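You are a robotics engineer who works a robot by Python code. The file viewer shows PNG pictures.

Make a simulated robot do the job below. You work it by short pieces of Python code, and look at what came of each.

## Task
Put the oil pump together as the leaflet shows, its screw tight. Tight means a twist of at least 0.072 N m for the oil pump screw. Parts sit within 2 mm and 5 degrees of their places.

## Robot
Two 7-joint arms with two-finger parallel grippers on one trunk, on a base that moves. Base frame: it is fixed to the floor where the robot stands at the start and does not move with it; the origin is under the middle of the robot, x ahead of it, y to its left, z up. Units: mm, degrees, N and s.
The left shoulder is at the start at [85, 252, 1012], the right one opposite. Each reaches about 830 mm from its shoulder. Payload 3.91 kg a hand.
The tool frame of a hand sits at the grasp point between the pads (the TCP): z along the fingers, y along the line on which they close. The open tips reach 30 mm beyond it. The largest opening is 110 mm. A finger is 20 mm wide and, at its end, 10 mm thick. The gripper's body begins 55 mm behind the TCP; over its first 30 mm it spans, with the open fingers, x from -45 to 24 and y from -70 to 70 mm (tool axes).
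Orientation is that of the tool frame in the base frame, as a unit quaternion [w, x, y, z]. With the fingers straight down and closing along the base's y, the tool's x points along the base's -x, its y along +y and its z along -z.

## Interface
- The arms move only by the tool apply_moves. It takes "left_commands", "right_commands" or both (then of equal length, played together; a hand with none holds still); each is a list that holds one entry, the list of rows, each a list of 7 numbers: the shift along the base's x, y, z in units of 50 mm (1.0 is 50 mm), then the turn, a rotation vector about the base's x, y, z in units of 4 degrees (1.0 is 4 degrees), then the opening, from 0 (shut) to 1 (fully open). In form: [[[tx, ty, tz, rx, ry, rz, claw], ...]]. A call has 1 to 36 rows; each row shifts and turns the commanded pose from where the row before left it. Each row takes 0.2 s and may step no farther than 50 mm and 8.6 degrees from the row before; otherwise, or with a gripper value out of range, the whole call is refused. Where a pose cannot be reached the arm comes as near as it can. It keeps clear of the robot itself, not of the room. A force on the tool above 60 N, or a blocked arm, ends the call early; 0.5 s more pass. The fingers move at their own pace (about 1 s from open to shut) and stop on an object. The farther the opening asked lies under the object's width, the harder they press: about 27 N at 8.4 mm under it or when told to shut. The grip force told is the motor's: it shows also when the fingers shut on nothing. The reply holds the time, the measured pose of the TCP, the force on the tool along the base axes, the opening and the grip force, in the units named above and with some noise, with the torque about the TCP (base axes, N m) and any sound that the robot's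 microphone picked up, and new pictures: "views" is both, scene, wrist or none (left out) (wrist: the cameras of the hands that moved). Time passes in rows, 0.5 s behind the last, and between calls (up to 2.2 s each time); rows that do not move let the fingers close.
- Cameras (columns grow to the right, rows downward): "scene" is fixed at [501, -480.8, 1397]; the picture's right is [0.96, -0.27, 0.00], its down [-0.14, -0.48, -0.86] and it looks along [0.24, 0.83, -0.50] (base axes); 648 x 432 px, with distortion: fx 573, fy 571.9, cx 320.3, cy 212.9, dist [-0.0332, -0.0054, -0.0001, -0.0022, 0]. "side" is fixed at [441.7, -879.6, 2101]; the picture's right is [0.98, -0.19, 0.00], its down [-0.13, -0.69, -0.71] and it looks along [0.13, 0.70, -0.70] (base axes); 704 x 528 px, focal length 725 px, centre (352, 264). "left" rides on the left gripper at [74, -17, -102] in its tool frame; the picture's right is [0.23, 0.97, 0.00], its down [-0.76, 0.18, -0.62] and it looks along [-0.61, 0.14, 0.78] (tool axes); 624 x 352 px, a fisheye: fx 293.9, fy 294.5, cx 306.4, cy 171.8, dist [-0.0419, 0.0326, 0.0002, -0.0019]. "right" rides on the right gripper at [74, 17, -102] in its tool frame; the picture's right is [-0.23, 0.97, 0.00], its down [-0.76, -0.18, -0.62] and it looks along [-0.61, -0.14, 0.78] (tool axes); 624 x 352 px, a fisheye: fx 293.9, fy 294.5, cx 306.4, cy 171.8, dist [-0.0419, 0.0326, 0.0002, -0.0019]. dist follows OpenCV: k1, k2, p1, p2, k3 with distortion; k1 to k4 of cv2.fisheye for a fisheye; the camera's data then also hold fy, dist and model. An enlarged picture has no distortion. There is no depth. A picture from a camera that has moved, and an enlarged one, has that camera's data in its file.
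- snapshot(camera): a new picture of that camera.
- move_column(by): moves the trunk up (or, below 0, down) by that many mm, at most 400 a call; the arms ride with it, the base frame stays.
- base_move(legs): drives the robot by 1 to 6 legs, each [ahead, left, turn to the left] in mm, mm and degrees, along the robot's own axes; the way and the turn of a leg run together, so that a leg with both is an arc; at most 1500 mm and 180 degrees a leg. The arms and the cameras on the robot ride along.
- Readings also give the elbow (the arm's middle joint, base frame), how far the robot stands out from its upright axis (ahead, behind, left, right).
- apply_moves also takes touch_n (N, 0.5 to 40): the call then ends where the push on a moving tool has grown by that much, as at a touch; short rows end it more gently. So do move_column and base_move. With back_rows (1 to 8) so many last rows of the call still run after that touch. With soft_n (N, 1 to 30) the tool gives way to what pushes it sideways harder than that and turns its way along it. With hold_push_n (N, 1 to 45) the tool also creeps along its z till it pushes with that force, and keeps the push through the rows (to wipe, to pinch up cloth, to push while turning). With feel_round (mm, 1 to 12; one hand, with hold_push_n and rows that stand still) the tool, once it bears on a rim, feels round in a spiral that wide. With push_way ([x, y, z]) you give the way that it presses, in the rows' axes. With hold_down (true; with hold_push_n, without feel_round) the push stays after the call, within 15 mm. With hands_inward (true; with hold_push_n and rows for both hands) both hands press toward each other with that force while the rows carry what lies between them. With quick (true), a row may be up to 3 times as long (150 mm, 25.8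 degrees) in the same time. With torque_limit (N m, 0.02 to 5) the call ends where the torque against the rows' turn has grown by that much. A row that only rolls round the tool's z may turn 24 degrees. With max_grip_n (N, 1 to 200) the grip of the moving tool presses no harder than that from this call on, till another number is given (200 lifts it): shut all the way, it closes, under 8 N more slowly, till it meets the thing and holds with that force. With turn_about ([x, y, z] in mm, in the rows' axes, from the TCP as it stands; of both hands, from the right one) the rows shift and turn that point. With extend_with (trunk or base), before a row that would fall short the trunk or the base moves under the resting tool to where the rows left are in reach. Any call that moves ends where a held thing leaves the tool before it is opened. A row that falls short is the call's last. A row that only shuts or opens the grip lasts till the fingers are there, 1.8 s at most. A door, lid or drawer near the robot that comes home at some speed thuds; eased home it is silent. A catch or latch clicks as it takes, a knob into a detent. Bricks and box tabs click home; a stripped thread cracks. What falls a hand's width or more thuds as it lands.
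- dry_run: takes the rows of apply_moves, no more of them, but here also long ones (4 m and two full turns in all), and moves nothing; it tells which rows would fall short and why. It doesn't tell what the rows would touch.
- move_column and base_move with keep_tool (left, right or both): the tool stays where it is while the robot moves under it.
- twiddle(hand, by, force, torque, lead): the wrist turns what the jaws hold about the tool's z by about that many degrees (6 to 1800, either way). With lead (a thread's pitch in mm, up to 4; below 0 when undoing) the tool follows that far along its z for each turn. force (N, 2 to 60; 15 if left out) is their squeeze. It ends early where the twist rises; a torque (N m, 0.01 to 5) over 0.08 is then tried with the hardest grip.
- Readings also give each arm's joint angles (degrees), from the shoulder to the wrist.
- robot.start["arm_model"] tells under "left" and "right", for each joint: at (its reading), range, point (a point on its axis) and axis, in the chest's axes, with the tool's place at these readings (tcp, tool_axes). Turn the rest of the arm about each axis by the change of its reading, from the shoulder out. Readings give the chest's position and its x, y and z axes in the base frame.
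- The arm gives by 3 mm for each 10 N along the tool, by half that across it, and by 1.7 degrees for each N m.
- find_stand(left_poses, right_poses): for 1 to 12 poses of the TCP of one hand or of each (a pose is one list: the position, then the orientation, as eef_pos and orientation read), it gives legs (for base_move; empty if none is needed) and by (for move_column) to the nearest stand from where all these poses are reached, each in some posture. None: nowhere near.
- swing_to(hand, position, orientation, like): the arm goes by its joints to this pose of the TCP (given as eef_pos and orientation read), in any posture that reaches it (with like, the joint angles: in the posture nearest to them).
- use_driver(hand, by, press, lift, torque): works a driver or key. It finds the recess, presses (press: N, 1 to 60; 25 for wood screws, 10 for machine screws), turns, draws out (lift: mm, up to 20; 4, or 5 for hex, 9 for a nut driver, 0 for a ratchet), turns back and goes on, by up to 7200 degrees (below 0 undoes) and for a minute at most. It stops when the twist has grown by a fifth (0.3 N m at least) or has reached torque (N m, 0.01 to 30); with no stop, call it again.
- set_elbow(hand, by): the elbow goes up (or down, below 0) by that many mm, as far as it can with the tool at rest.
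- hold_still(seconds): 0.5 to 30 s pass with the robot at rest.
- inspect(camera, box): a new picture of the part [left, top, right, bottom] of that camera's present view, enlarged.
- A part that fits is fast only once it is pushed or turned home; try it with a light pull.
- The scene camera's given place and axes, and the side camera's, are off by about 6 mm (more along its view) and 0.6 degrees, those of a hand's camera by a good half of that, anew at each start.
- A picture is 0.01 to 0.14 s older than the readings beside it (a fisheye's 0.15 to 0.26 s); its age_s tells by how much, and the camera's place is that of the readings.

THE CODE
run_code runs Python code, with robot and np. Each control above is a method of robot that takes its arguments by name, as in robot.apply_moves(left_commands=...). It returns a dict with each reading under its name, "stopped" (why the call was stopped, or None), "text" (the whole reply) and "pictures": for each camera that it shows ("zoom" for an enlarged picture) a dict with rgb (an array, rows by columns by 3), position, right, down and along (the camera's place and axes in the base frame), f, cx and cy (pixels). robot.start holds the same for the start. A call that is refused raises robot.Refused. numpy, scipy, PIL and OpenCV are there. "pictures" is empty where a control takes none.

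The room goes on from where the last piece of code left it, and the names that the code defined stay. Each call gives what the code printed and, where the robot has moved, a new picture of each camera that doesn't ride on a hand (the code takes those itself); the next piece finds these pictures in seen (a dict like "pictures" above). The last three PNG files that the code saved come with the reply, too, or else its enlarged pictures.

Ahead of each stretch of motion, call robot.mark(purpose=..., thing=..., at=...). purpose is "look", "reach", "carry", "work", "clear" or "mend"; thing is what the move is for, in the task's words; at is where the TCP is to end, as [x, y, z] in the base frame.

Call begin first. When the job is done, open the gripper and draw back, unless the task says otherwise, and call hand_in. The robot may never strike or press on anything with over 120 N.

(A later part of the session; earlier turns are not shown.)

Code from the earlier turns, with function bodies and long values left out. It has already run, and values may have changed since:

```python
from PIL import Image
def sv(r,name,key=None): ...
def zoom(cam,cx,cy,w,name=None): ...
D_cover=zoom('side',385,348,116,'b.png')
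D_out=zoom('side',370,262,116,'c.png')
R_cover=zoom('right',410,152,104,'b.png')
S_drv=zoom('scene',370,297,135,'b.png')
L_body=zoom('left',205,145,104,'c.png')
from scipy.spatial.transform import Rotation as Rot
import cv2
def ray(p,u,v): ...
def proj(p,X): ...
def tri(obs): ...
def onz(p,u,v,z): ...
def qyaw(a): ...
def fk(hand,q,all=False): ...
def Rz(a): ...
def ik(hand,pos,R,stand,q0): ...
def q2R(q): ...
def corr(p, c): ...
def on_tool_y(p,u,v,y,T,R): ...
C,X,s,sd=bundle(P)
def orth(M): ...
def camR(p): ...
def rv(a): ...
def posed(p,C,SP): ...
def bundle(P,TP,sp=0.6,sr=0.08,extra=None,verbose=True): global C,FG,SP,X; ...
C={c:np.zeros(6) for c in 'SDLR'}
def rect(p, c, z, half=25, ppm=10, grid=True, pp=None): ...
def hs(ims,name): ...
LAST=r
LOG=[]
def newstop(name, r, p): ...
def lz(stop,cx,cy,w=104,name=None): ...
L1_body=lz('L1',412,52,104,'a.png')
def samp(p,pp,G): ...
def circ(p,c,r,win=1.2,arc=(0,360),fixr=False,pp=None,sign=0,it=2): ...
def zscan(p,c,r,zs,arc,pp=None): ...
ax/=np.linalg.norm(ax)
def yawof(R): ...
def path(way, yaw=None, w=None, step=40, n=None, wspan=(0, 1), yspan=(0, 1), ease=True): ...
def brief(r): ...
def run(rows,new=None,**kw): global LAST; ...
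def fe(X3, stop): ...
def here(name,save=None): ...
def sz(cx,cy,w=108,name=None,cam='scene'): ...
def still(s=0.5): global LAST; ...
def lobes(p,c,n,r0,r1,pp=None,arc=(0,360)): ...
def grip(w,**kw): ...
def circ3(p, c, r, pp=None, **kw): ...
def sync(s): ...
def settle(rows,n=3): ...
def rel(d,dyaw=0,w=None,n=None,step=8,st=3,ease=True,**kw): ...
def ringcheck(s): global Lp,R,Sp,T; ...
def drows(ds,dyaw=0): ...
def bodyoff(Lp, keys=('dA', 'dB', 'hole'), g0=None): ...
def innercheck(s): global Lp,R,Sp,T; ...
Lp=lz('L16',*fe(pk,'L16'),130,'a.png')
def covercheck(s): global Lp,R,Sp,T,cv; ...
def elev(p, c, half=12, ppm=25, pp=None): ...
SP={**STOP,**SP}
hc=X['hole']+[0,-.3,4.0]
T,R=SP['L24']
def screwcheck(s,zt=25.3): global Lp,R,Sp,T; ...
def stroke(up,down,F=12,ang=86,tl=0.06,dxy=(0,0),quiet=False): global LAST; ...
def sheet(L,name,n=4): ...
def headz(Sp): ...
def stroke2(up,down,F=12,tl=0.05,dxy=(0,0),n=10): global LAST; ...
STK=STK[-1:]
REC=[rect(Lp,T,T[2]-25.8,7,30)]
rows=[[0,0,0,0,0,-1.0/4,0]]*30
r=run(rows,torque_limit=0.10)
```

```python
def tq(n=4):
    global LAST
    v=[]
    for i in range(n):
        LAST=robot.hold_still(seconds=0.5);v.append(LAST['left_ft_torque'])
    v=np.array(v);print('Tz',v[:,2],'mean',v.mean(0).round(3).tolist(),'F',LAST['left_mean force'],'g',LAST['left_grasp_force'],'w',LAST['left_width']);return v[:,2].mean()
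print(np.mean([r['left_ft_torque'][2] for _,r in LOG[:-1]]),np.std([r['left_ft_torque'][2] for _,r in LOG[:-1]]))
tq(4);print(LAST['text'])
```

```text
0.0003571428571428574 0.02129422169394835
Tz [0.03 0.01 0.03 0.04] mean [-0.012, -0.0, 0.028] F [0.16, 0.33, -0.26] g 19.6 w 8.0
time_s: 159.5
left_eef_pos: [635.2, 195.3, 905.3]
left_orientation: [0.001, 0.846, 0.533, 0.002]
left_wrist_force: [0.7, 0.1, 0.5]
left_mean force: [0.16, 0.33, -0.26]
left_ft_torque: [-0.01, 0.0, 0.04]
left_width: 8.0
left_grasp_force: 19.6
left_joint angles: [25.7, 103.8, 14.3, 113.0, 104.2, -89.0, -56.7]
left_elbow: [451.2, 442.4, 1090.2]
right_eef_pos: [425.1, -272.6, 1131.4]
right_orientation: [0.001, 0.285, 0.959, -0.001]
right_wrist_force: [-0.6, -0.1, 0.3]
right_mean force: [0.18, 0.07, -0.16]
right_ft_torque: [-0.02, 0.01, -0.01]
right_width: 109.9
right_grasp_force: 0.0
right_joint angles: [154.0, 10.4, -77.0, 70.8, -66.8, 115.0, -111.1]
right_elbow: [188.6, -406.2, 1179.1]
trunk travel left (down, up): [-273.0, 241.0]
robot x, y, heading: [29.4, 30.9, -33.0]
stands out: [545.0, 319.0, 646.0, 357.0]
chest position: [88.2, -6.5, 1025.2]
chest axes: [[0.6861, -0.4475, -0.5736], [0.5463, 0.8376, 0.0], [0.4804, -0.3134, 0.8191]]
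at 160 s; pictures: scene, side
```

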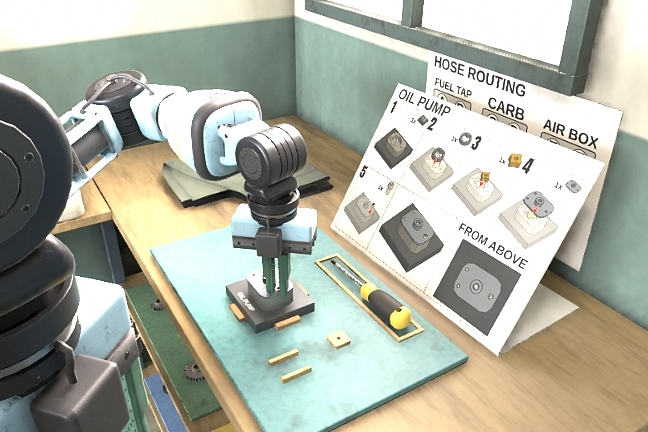

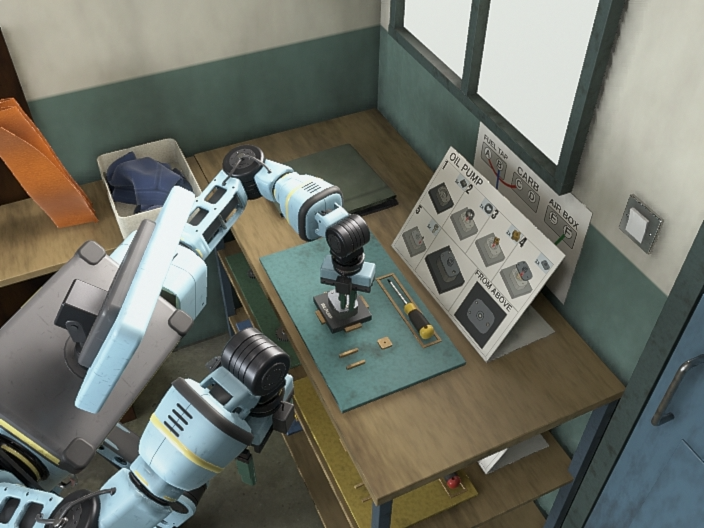

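```python
o=14/110
rows=[[0,0,0,0,0,0,o],[0,.4/50,.2/50,0,0,2,o]]+[[0,0,0,0,0,18/4,o]]*4+[[0,0,0,0,0,0,o],[0,0,0,0,0,0,0]]
run(rows,max_grip_n=7)
run([[0,0,0,0,0,0,0]]*2,max_grip_n=200)
r=run([[0,0,0,0,0,-4.0/4,0]]*10,torque_limit=0.11)
screwcheck('L34');REC.append(rect(Lp,T,T[2]-25.8,7,30));hs(REC,'b.png')
```

```text
t 161.9 stop None pos [635.9, 195.3, 905.4] cmd [635.7  195.19 908.46] yaw -35.75 tilt [-0.18  0.18] F [-1.4, -0.4, -0.6] T [-0.02, 0.01, 0.02] w 8.4 g 6.3
   q [28.2, 108.5, 8.4, 112.6, 107.5, -84.4, 21.6] chest [88.2, -6.5, 1025.2] fk [636.04 193.85 906.64] [-273.0, 241.0]
   >> left_mean force: [0.12, -0.06, 0.19]
   >> right_mean force: [-0.16, 0.21, 0.07]
   >> left joints allow a turn about the tool's z of: [190.0, -170.0]
t 162.4 stop None pos [635.9, 195.3, 905.5] cmd [635.7  195.19 908.46] yaw -35.75 tilt [-0.18  0.18] F [-0.2, -0.1, -0.4] T [-0.01, 0.03, 0.04] w 8.4 g 6.5
   q [28.2, 108.5, 8.4, 112.6, 107.5, -84.4, 21.6] chest [88.2, -6.5, 1025.2] fk [636.04 193.85 906.64] [-273.0, 241.0]
   >> left_mean force: [-0.38, -0.48, 0.43]
   >> right_mean force: [0.25, -0.35, -0.25]
   >> left joints allow a turn about the tool's z of: [190.0, -170.0]
t 164.8 stop None pos [635.5, 195.5, 905.6] cmd [635.7  195.19 908.46] yaw -75.62 tilt [-0.07 -0.09] F [-1.0, -1.5, -0.8] T [-0.07, -0.01, -0.01] w 8.4 g 6.5
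   q [27.2, 105.4, 11.6, 112.7, 105.5, -87.4, -17.5] chest [88.1, -6.7, 1025.2] fk [635.7  194.52 906.55] [-273.0, 241.0]
   >> left joints allow a turn about the tool's z of: [150.0, -210.0]
L34 [635.5, 195.5, 905.6] [635.74 195.17 908.08] [-0.05 -0.18 -0.14]
hole by boss - TCP [  0.6    0.82 -20.07] (np.float64(9.68696306041938), 0.04264536470032798, 76)
at 165 s; pictures: scene, side, a.png, c.png, b.png
```

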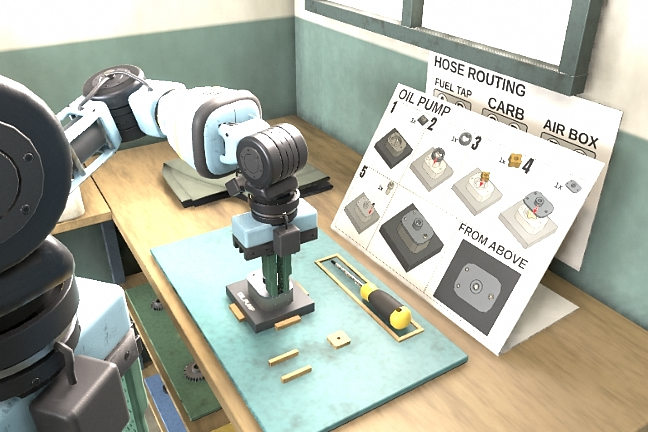

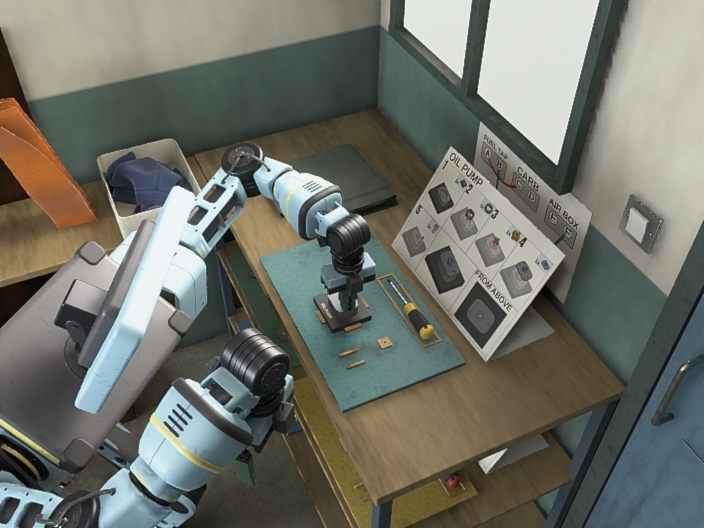

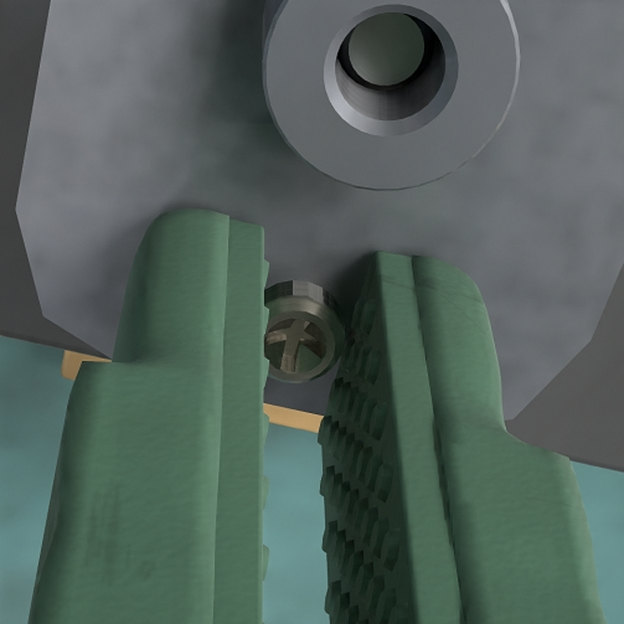

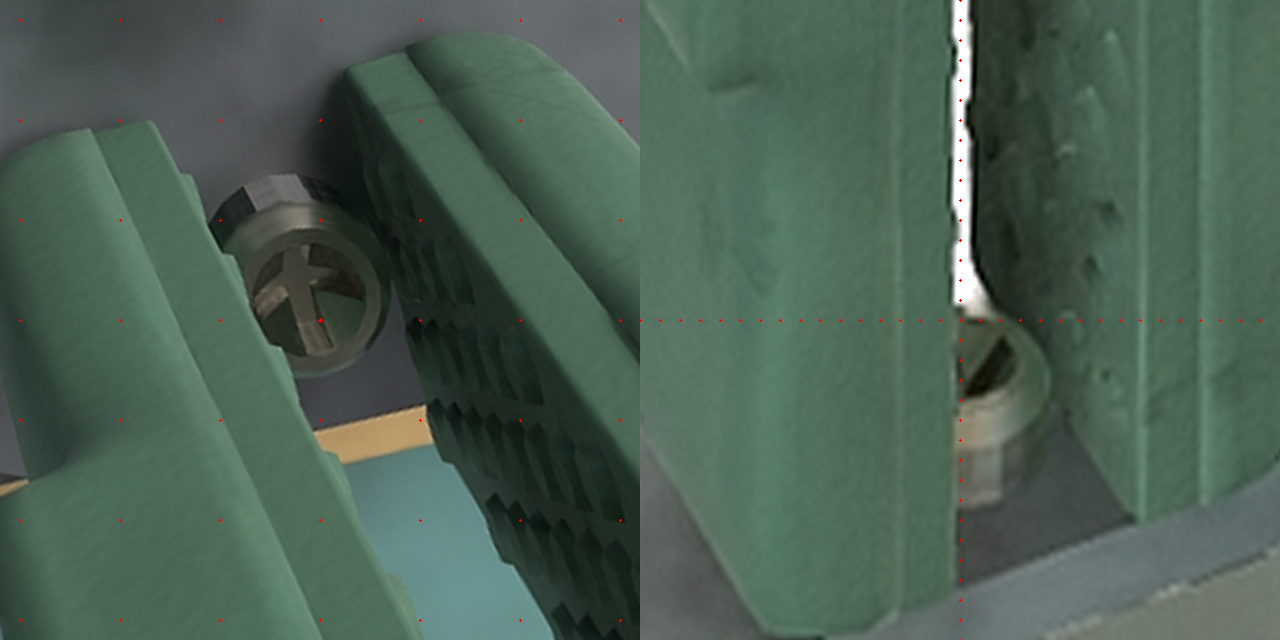

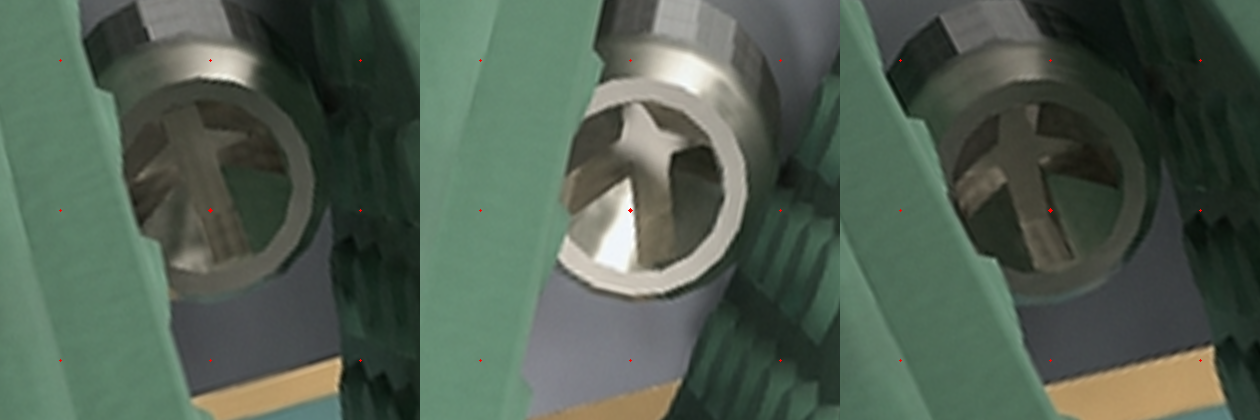

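```python
r=run([[0,0,0,0,0,0,0]]*3,max_grip_n=60)
if r['left_grasp_force']>24:
    r=run([[0,0,0,0,0,-4.0/4,0]]*5,torque_limit=0.11)
screwcheck('L35');REC.append(rect(Lp,T,T[2]-25.8,7,30));hs(REC[-3:],'b.png')
```

```text
t 165.4 stop None pos [635.5, 195.6, 905.6] cmd [635.7  195.19 908.46] yaw -75.62 tilt [-0.07 -0.09] F [-1.1, -2.1, -0.5] T [-0.08, 0.02, -0.01] w 8.4 g 6.5
   q [27.2, 105.4, 11.7, 112.7, 105.5, -87.4, -17.5] chest [88.1, -6.7, 1025.2] fk [635.83 194.29 907.1 ] [-273.0, 241.0]
   >> left_mean force: [-0.76, -2.33, -0.06]
   >> right_mean force: [0.04, -0.09, -0.29]
   >> left joints allow a turn about the tool's z of: [150.0, -210.0]
L35 [635.5, 195.6, 905.6] [635.74 195.24 908.  ] [-0.01 -0.19 -0.16]
hole by boss - TCP [ -0.21   0.43 -20.03] (np.float64(9.665818583880318), 0.020571582225732854, 75)
at 165 s; pictures: scene, side, a.png, c.png, b.png
```

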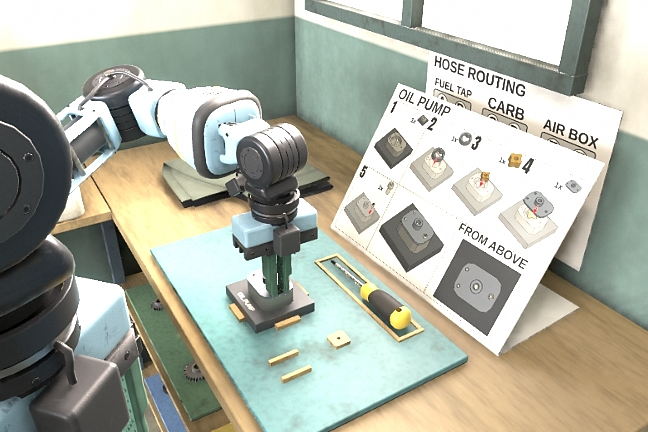

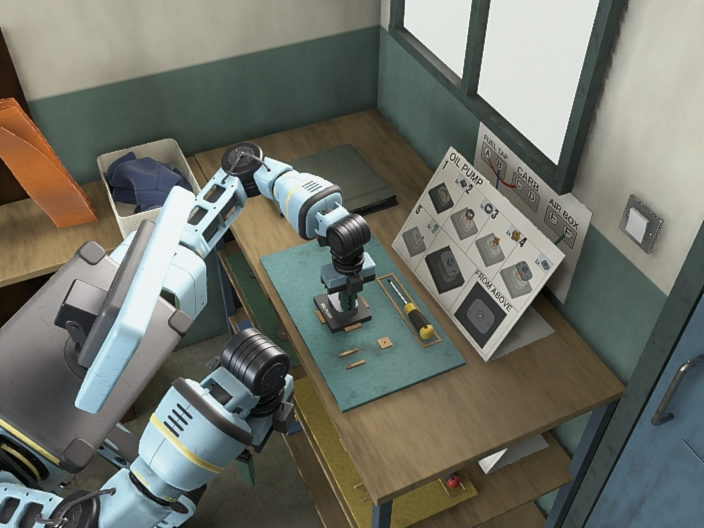

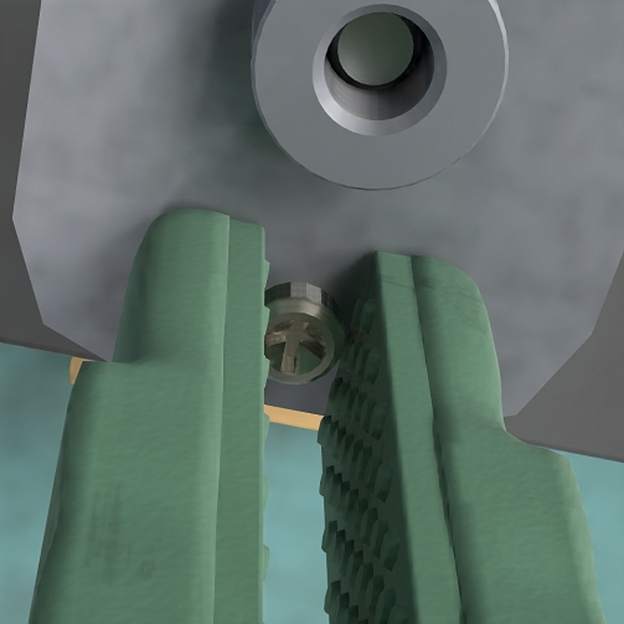

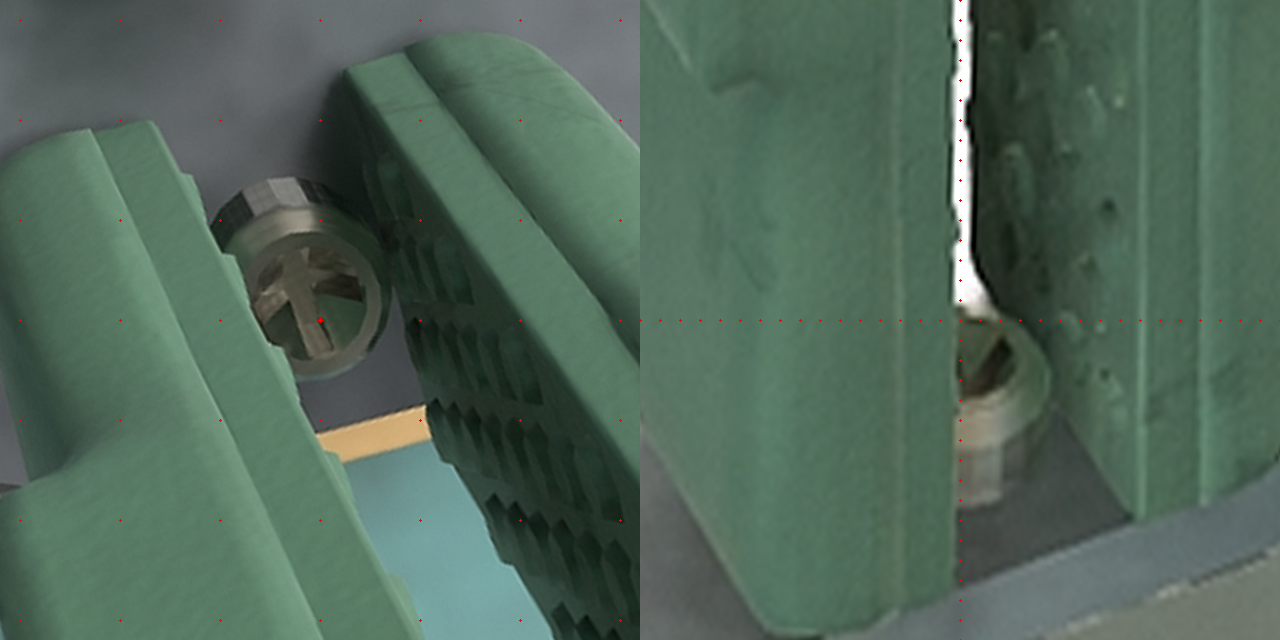

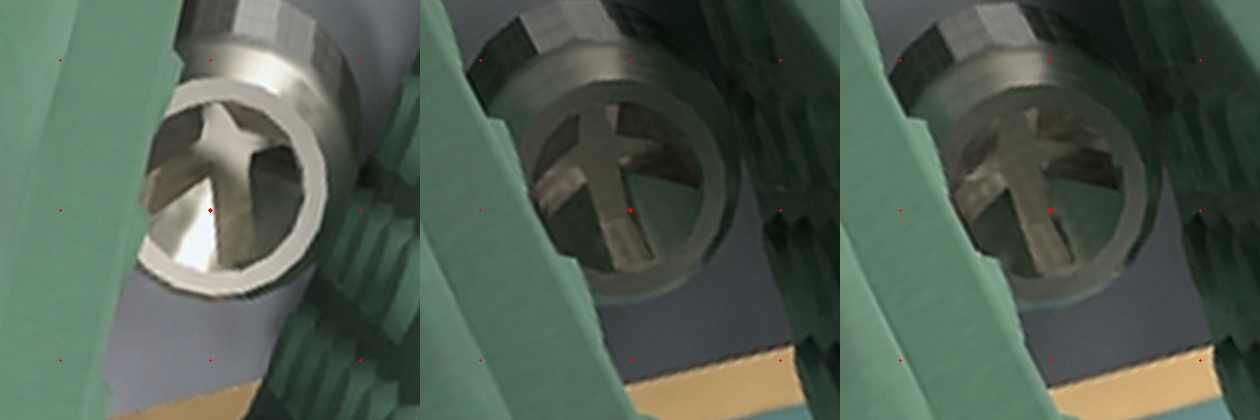

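```python
rows=[[0,0,0,0,0,0,o],[0,-.3/50,0,0,0,2,o],[0,0,0,0,0,20/4,o],[0,0,0,0,0,0,o],[0,0,0,0,0,0,0],[0,0,0,0,0,0,0]]
r=run(rows,max_grip_n=200)
if r['left_grasp_force']>22:
    r=run([[0,0,0,0,0,-4.0/4,0]]*6,torque_limit=0.11)
screwcheck('L36');REC.append(rect(Lp,T,T[2]-25.8,7,30));hs(REC[-3:],'b.png')
```

```text
t 167.4 stop None pos [635.6, 195.4, 905.5] cmd [635.7  195.19 908.46] yaw -47.39 tilt [-0.07  0.41] F [0.1, -0.2, -0.4] T [0.04, 0.05, 0.01] w 8.1 g 27.4
   q [27.6, 107.6, 9.6, 112.6, 106.8, -85.5, 10.3] chest [88.2, -6.5, 1025.2] fk [635.9  194.37 906.3 ] [-273.0, 241.0]
   >> left_mean force: [-0.38, -0.05, -0.07]
   >> right_mean force: [0.14, 0.08, -0.07]
   >> left joints allow a turn about the tool's z of: [180.0, -180.0]
t 169.4 stop None pos [635.5, 195.3, 905.5] cmd [635.7  195.19 908.46] yaw -71.61 tilt [-0.08  0.48] F [-0.2, -0.1, 0.4] T [0.04, 0.02, 0.07] w 8.2 g 26.7
   q [26.8, 106.1, 11.7, 112.8, 105.6, -87.1, -13.4] chest [88.2, -6.5, 1025.2] fk [635.75 194.06 907.16] [-273.0, 241.0]
   >> left joints allow a turn about the tool's z of: [160.0, -210.0]
L36 [635.5, 195.3, 905.5] [634.9  195.52 906.98] [ 0.09  0.05 -0.02]
hole by boss - TCP [  0.42   1.17 -19.47] (np.float64(9.818398044705678), 0.060633882536585304, 71)
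at 169 s; pictures: scene, side, a.png, c.png, b.png
```

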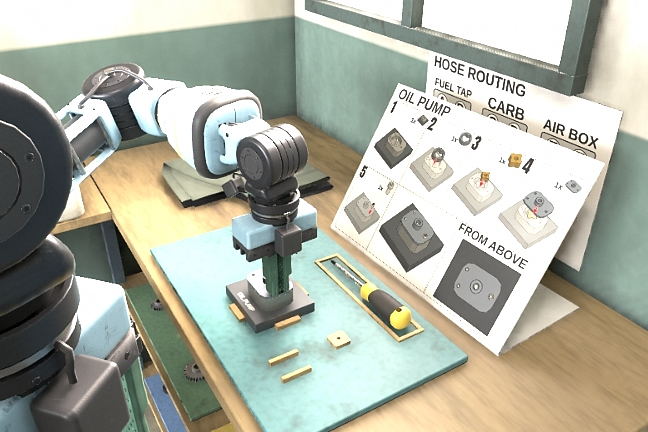

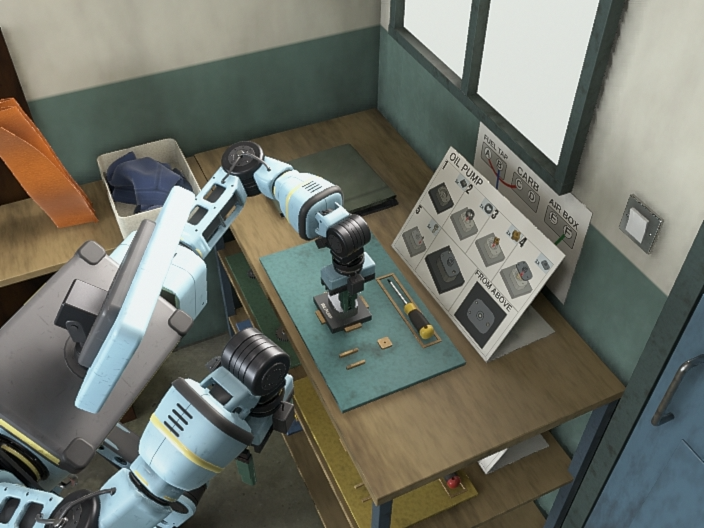

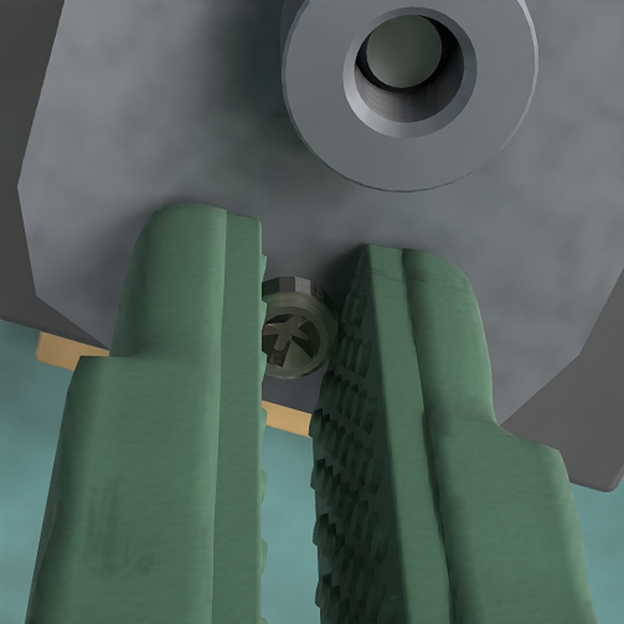

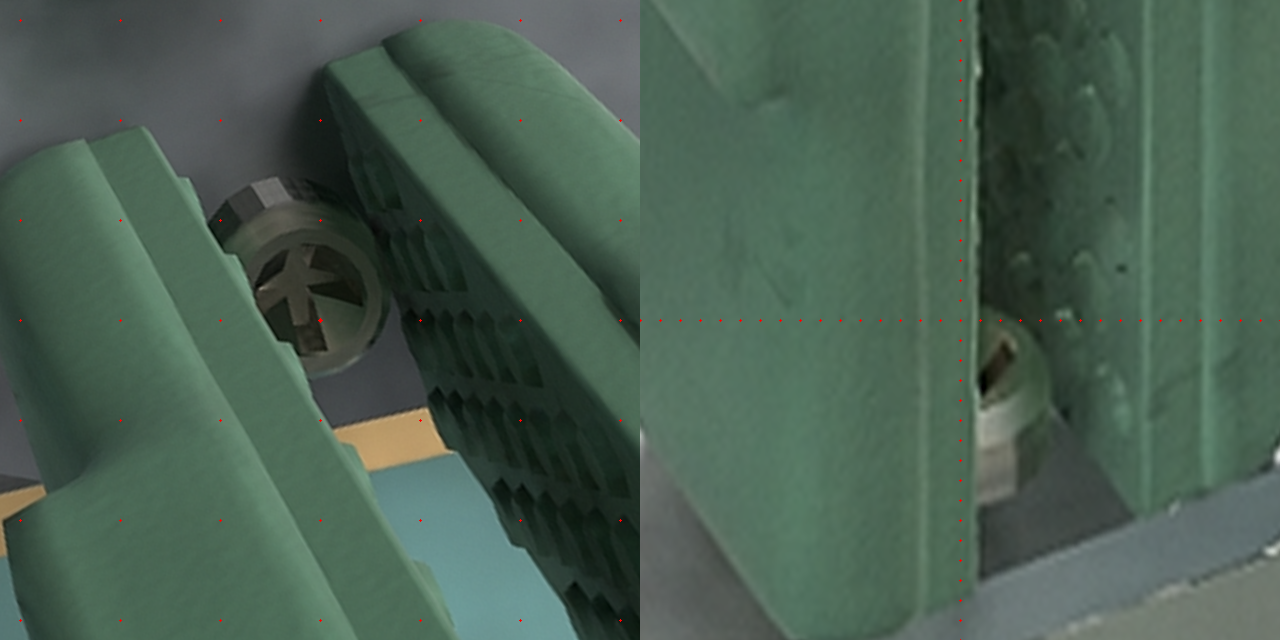

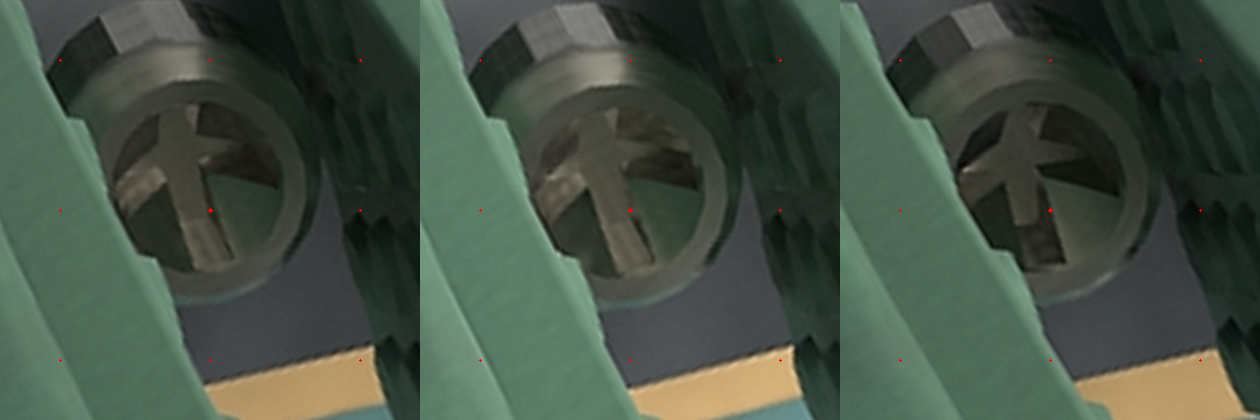

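```python
tq(8)
screwcheck('L37');REC.append(rect(Lp,T,T[2]-25.8,7,30));hs(REC[-3:],'b.png')
```

```text
Tz [ 0.03  0.03 -0.02  0.03 -0.01  0.02  0.    0.03] mean [0.004, 0.021, 0.014] F [-0.07, 0.02, 0.2] g 26.9 w 8.2
L37 [635.5, 195.3, 905.5] [634.91 195.32 907.07] [-0.08  0.03 -0.13]
hole by boss - TCP [ -0.45   0.99 -19.52] (np.float64(9.858804282597406), 0.03977030354761002, 72)
at 173 s; pictures: scene, side, a.png, c.png, b.png
```

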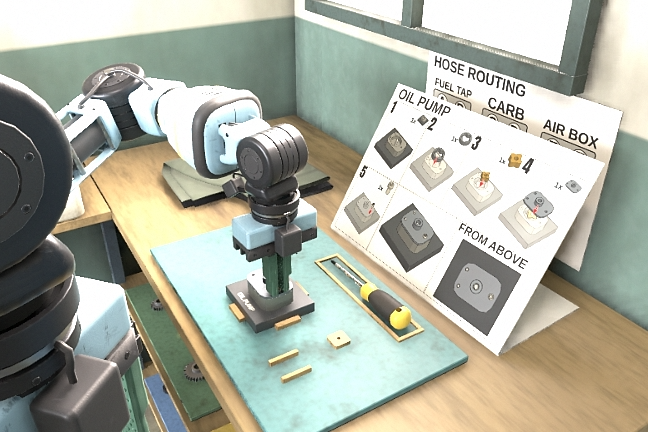

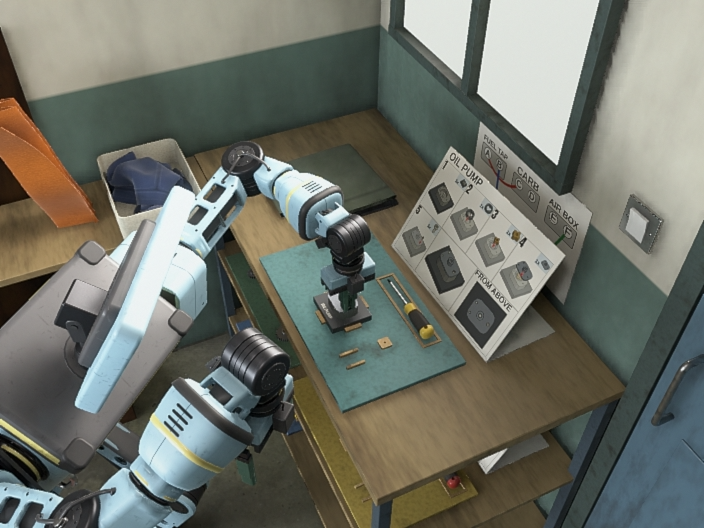

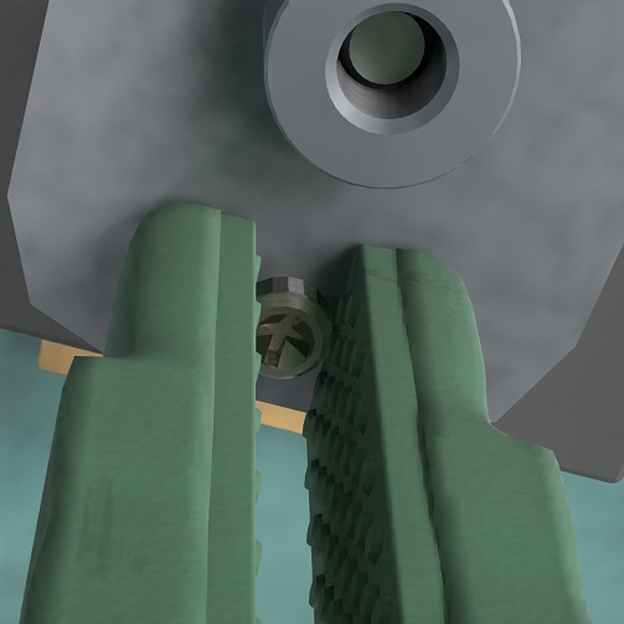

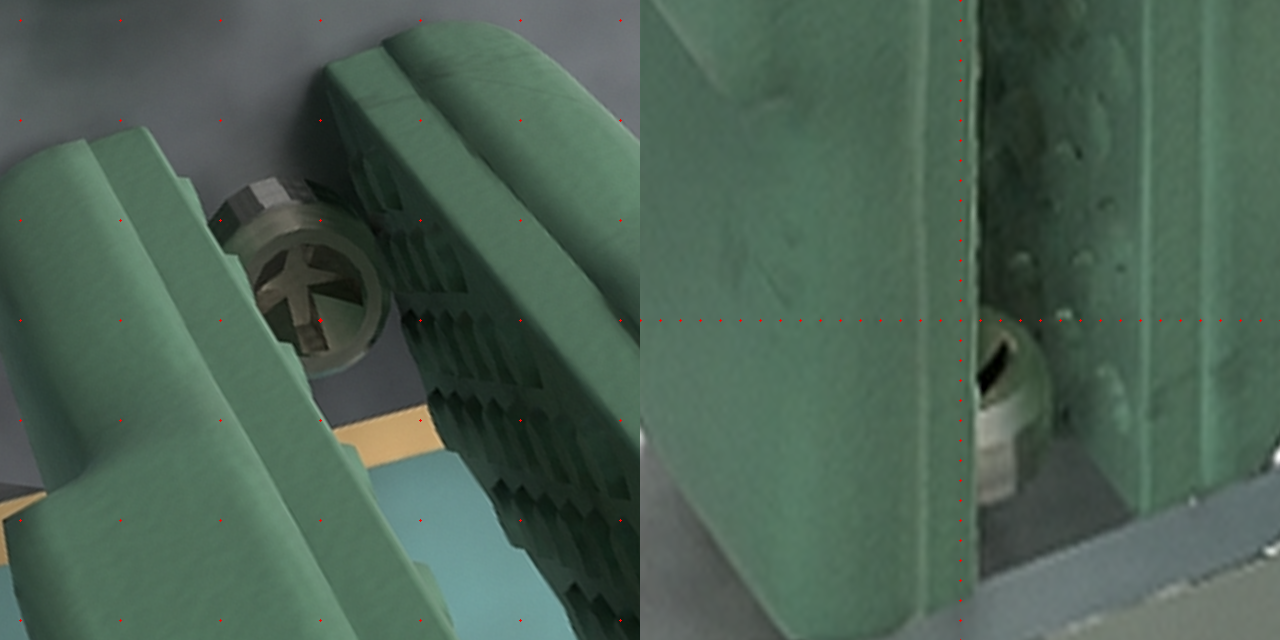

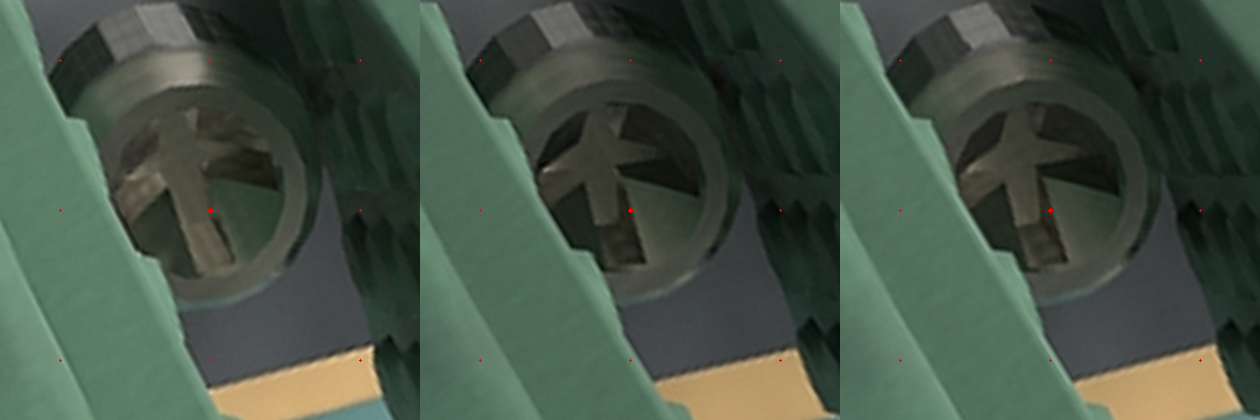

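```python
r=run([[0,0,0,0,0,-10/4,0]]*4,torque_limit=0.10)
still(0.5)
screwcheck('L38');REC.append(rect(Lp,T,T[2]-25.8,7,30));hs(REC[-3:],'b.png')
```

```text
t 175.0 stop None pos [635.2, 195.2, 905.5] cmd [635.7  195.19 908.46] yaw -111.44 tilt [-0.    0.41] F [-0.1, 0.8, -0.2] T [0.02, 0.06, 0.08] w 7.9 g 27.0
   q [25.3, 104.0, 14.7, 112.8, 104.3, -89.1, -52.7] chest [88.2, -6.4, 1025.2] fk [635.89 194.18 907.11] [-273.0, 241.0]
   >> left joints allow a turn about the tool's z of: [120.0, -250.0]
t 175.5 stop None pos [635.2, 195.2, 905.5] cmd [635.7  195.19 908.46] yaw -111.44 tilt [-0.    0.41] F [0.3, 0.3, -0.4] T [0.04, 0.05, -0.02] w 7.9 g 27.3
   q [25.3, 104.0, 14.6, 112.9, 104.3, -89.1, -52.7] chest [88.2, -6.4, 1025.2] fk [635.28 194.18 906.4 ] [-273.0, 241.0]
   >> left_mean force: [-0.23, 0.1, 0.26]
   >> right_mean force: [-0.18, -0.24, -0.31]
L38 [635.2, 195.2, 905.5] [634.92 195.48 907.31] [ 0.07 -0.06 -0.02]
hole by boss - TCP [  0.35   0.98 -19.64] (np.float64(9.638302447650533), 0.061707127709288656, 77)
at 175 s; pictures: scene, side, a.png, c.png, b.png
```

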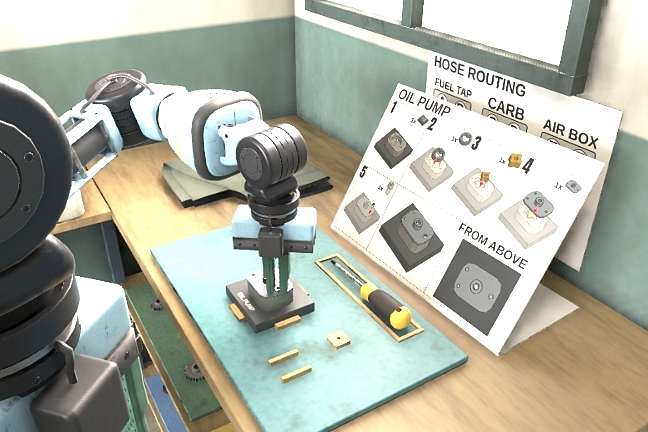

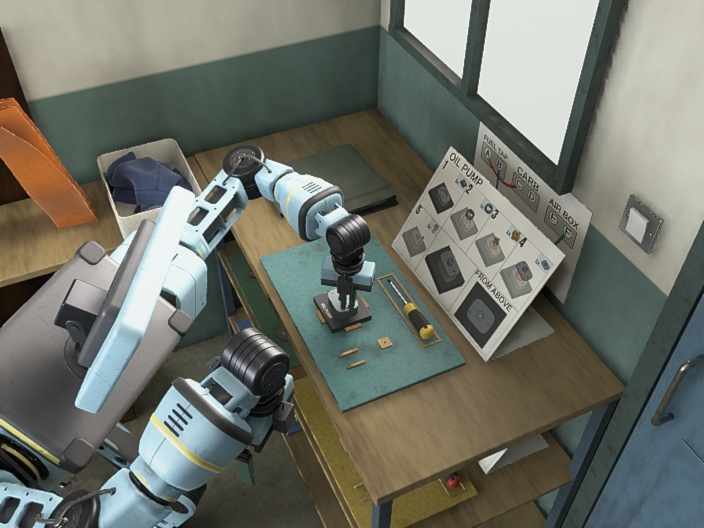

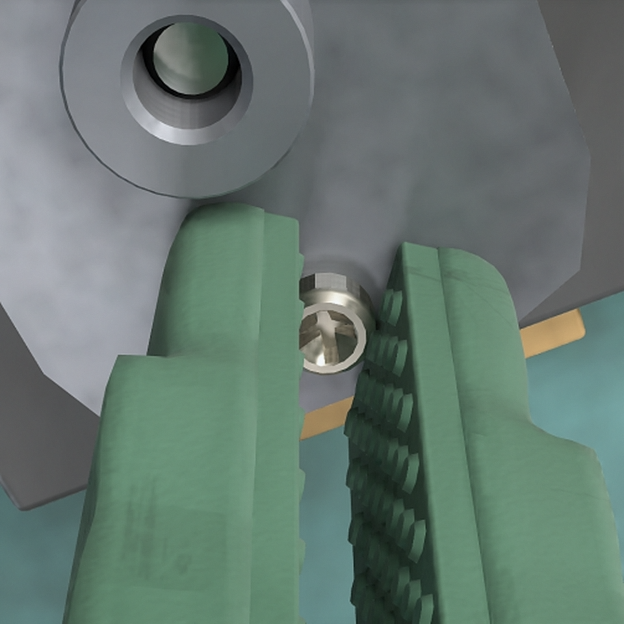

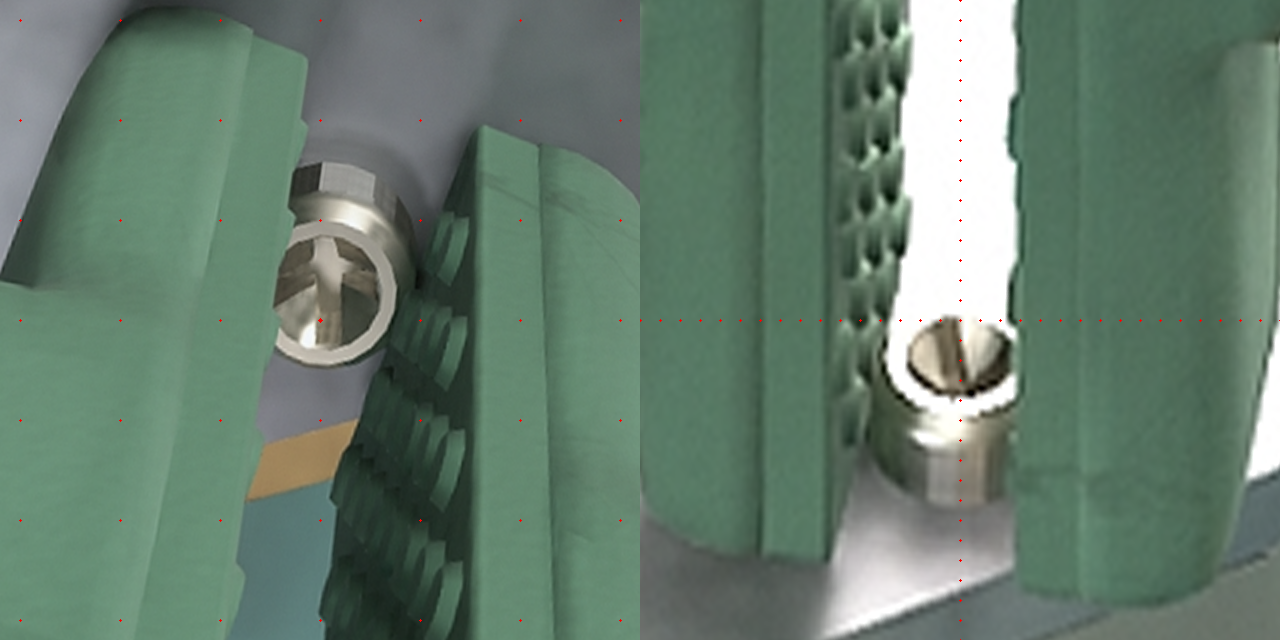

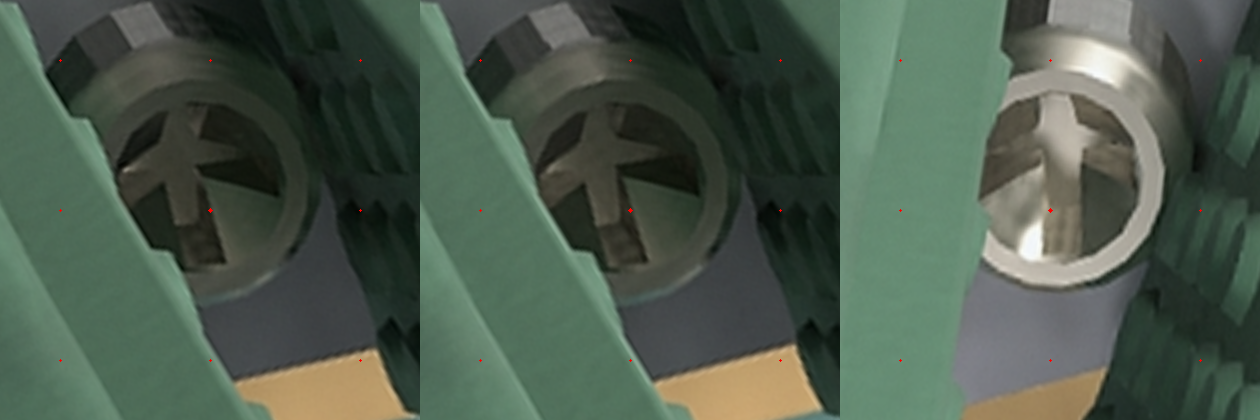

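```python
Sd=sz(370,297,135);Dd=sz(410,310,116,None,'side');St=sz(338,268,108);Sh=sz(390,310,108)
def crop(p,X3,half=45,s=6):
    u,v=proj(posed(p,C,SP),X3);M=np.array([[s,0,-(u-half)*s],[0,s,-(v-half)*s]],float)
    return cv2.warpAffine(p['rgb'],M,(2*half*s,2*half*s),flags=cv2.INTER_CUBIC)
gam=lambda im:(255*(im/255.)**0.5).astype(np.uint8)
tp_=X['tip']-ax*6
hs([gam(crop(p,tp_,36,6)) for p in (St,L1_body,L_body)],'a.png')
Image.fromarray(Dd['rgb']).save('b.png')
c=np.array([779,205,0])
hs([rect(p,c,845,125,2.4,False) for p in (Sd,Dd)],'c.png')
print(X['tip'],X['fr1'],X['fr3'])
print('hang hole',tri([(posed(S_drv,C,SP),460,278),(posed(D_cover,C,SP),597,139),(posed(R_cover,C,SP),408,506)]))
print('tip base',tri([(posed(S_drv,C,SP),158,61),(posed(D_out,C,SP),475,390),(posed(L1_body,C,SP),476,587),(posed(L_body,C,SP),535,589)]))
```

```text
[753.22 302.47 837.81] [724.88 311.34 835.87] [786.08  84.43 835.83]
hang hole (array([798.17, 118.07, 864.12]), array([0.08, 0.11, 0.19]))
tip base (array([755.38, 286.84, 839.92]), array([0.19, 0.59, 0.25, 0.53]))
at 175 s; pictures: a.png, b.png, c.png
```

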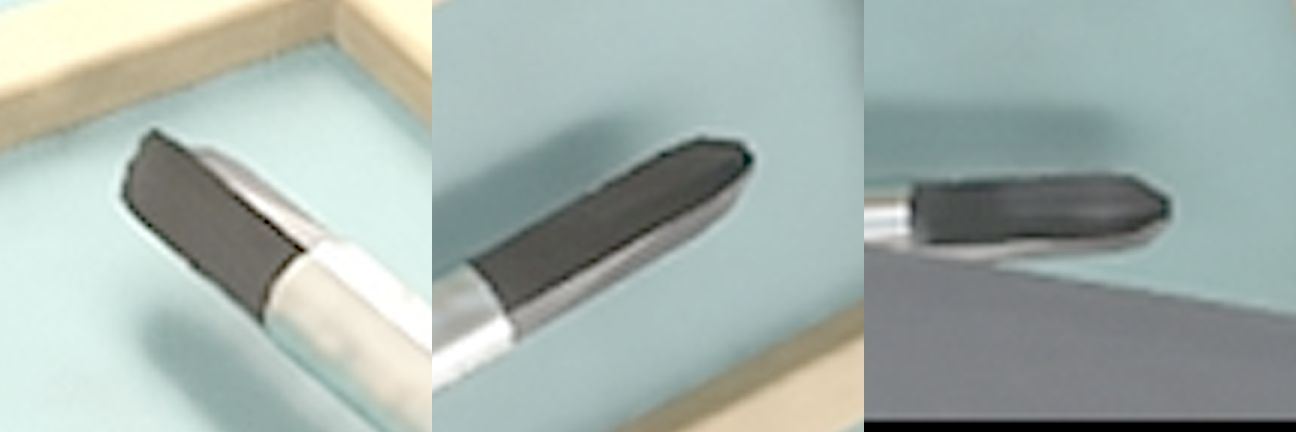

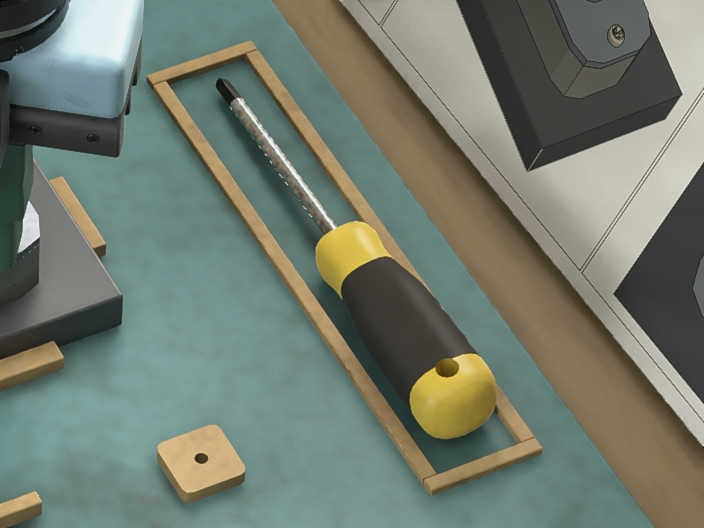

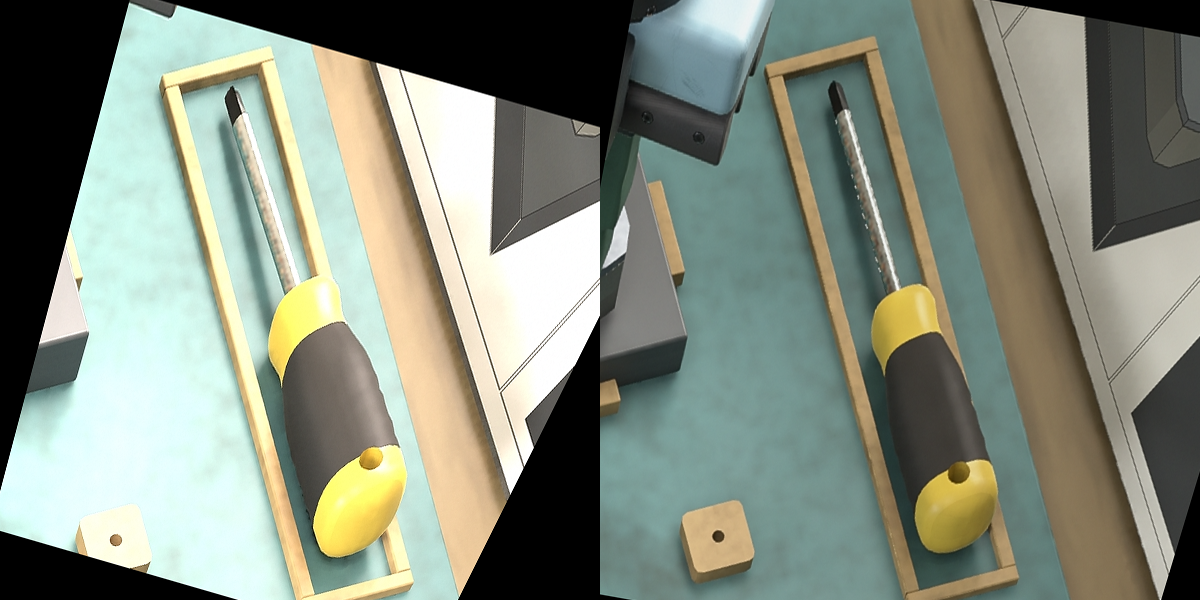

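```python
dtip=np.array([751.5,302.0,839.0]);dh=np.array([798.2,118.1,848.3]);dd=(dtip-dh)/np.linalg.norm(dtip-dh)
print(dd,np.degrees(np.arctan2(dd[1],dd[0])),np.degrees(np.arcsin(dd[2])))
gp=dtip-150*dd
def frame(xa,za):
    xa=np.array(xa,float);xa/=np.linalg.norm(xa);za=np.array(za,float);za-=xa*(za@xa);za/=np.linalg.norm(za);return np.stack([xa,np.cross(za,xa),za],1)
Rg=frame(dd,[0,0,-1]);Tg=gp-Rg@[0,0,22.5];print(gp,Tg)
def Ruse(h): return frame([0,0,-1],[np.cos(np.radians(h)),np.sin(np.radians(h)),0])
tip_t=np.array([150,0,22.5]);head=hc+[0.05,-.1,4.5]
def longrows(poses,p0,R0,g):
    rows=[]
    for p,Rr in poses:
        rows.append([*map(float,(np.array(p)-p0)/50),*map(float,np.degrees(Rot.from_matrix(Rr@R0.T).as_rotvec())/4),g]);p0=np.array(p);R0=Rr
    return rows
T,R=SP['L38']
poses=[(T+[0,0,35],R),(Tg+[0,0,50],Rg),(Tg,Rg),(Tg+[0,0,80],Rg),(head+[0,0,25]-Ruse(-88)@tip_t,Ruse(-88)),(head-[0,0,3]-Ruse(-88)@tip_t,Ruse(-88)),(head-[0,0,3]-Ruse(-108)@tip_t,Ruse(-108)),(head-[0,0,3]-Ruse(-128)@tip_t,Ruse(-128)),(head-[0,0,3]-Ruse(-148)@tip_t,Ruse(-148))]
print(robot.dry_run(left_commands=[longrows(poses,T,R,.3)])['text'])
q=np.array(LAST['left_joint angles'])
for p,Rr in poses:
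    q,e,m=ik('left',p,Rr,(30,31.5,-33),q);print(p.round(0),q.round(0),round(e,1),round(m))
```

```text
[-0.25  0.97 -0.05] 104.2486389677117 -2.806120344369112
[788.38 156.79 846.34] [788.1  157.86 868.82]
left hand would fall short: row 9 (row 9: joint 5, 6 at its end (1 is at the shoulder); short by 6.0 mm and 15.0 degrees; no clear posture reaches the last pose from here; it does with the base 71.0 mm ahead and 71.0 to the left; it does with the tool turned by [0.0, 0.0, 15.0] degrees about the base axes; with extend_with the robot looks for a place from which the rows are in reach)
[635. 195. 941.] [ 31. 111.  10. 111. 112. -87. -56.] 0.0 28
[788. 158. 919.] [-11. 126.  33.  71. 121. -79. -41.] 0.0 21
[788. 158. 869.] [-20. 121.  42.  73. 114. -77. -38.] 0.0 26
[788. 158. 949.] [-12. 124.  42.  69. 117. -86. -40.] 0.0 23
[ 635.  218. 1056.] [ 24.  59.  54. 103. 139. -76. -47.] 0.0 25
[ 635.  218. 1028.] [ 24.  55.  53. 104. 136. -77. -49.] 0.0 28
[ 643.  217. 1028.] [ 45.  59.  35.  87. 144. -98. -53.] 0.0 17
[ 650.  213. 1028.] [  65.   65.    6.   72.  156. -113.  -61.] 0.0 2
[ 655.  207. 1028.] [  74.   67.  -11.   72.  164. -115.  -66.] 44.5 0
at 175 s; pictures: scene, side
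```

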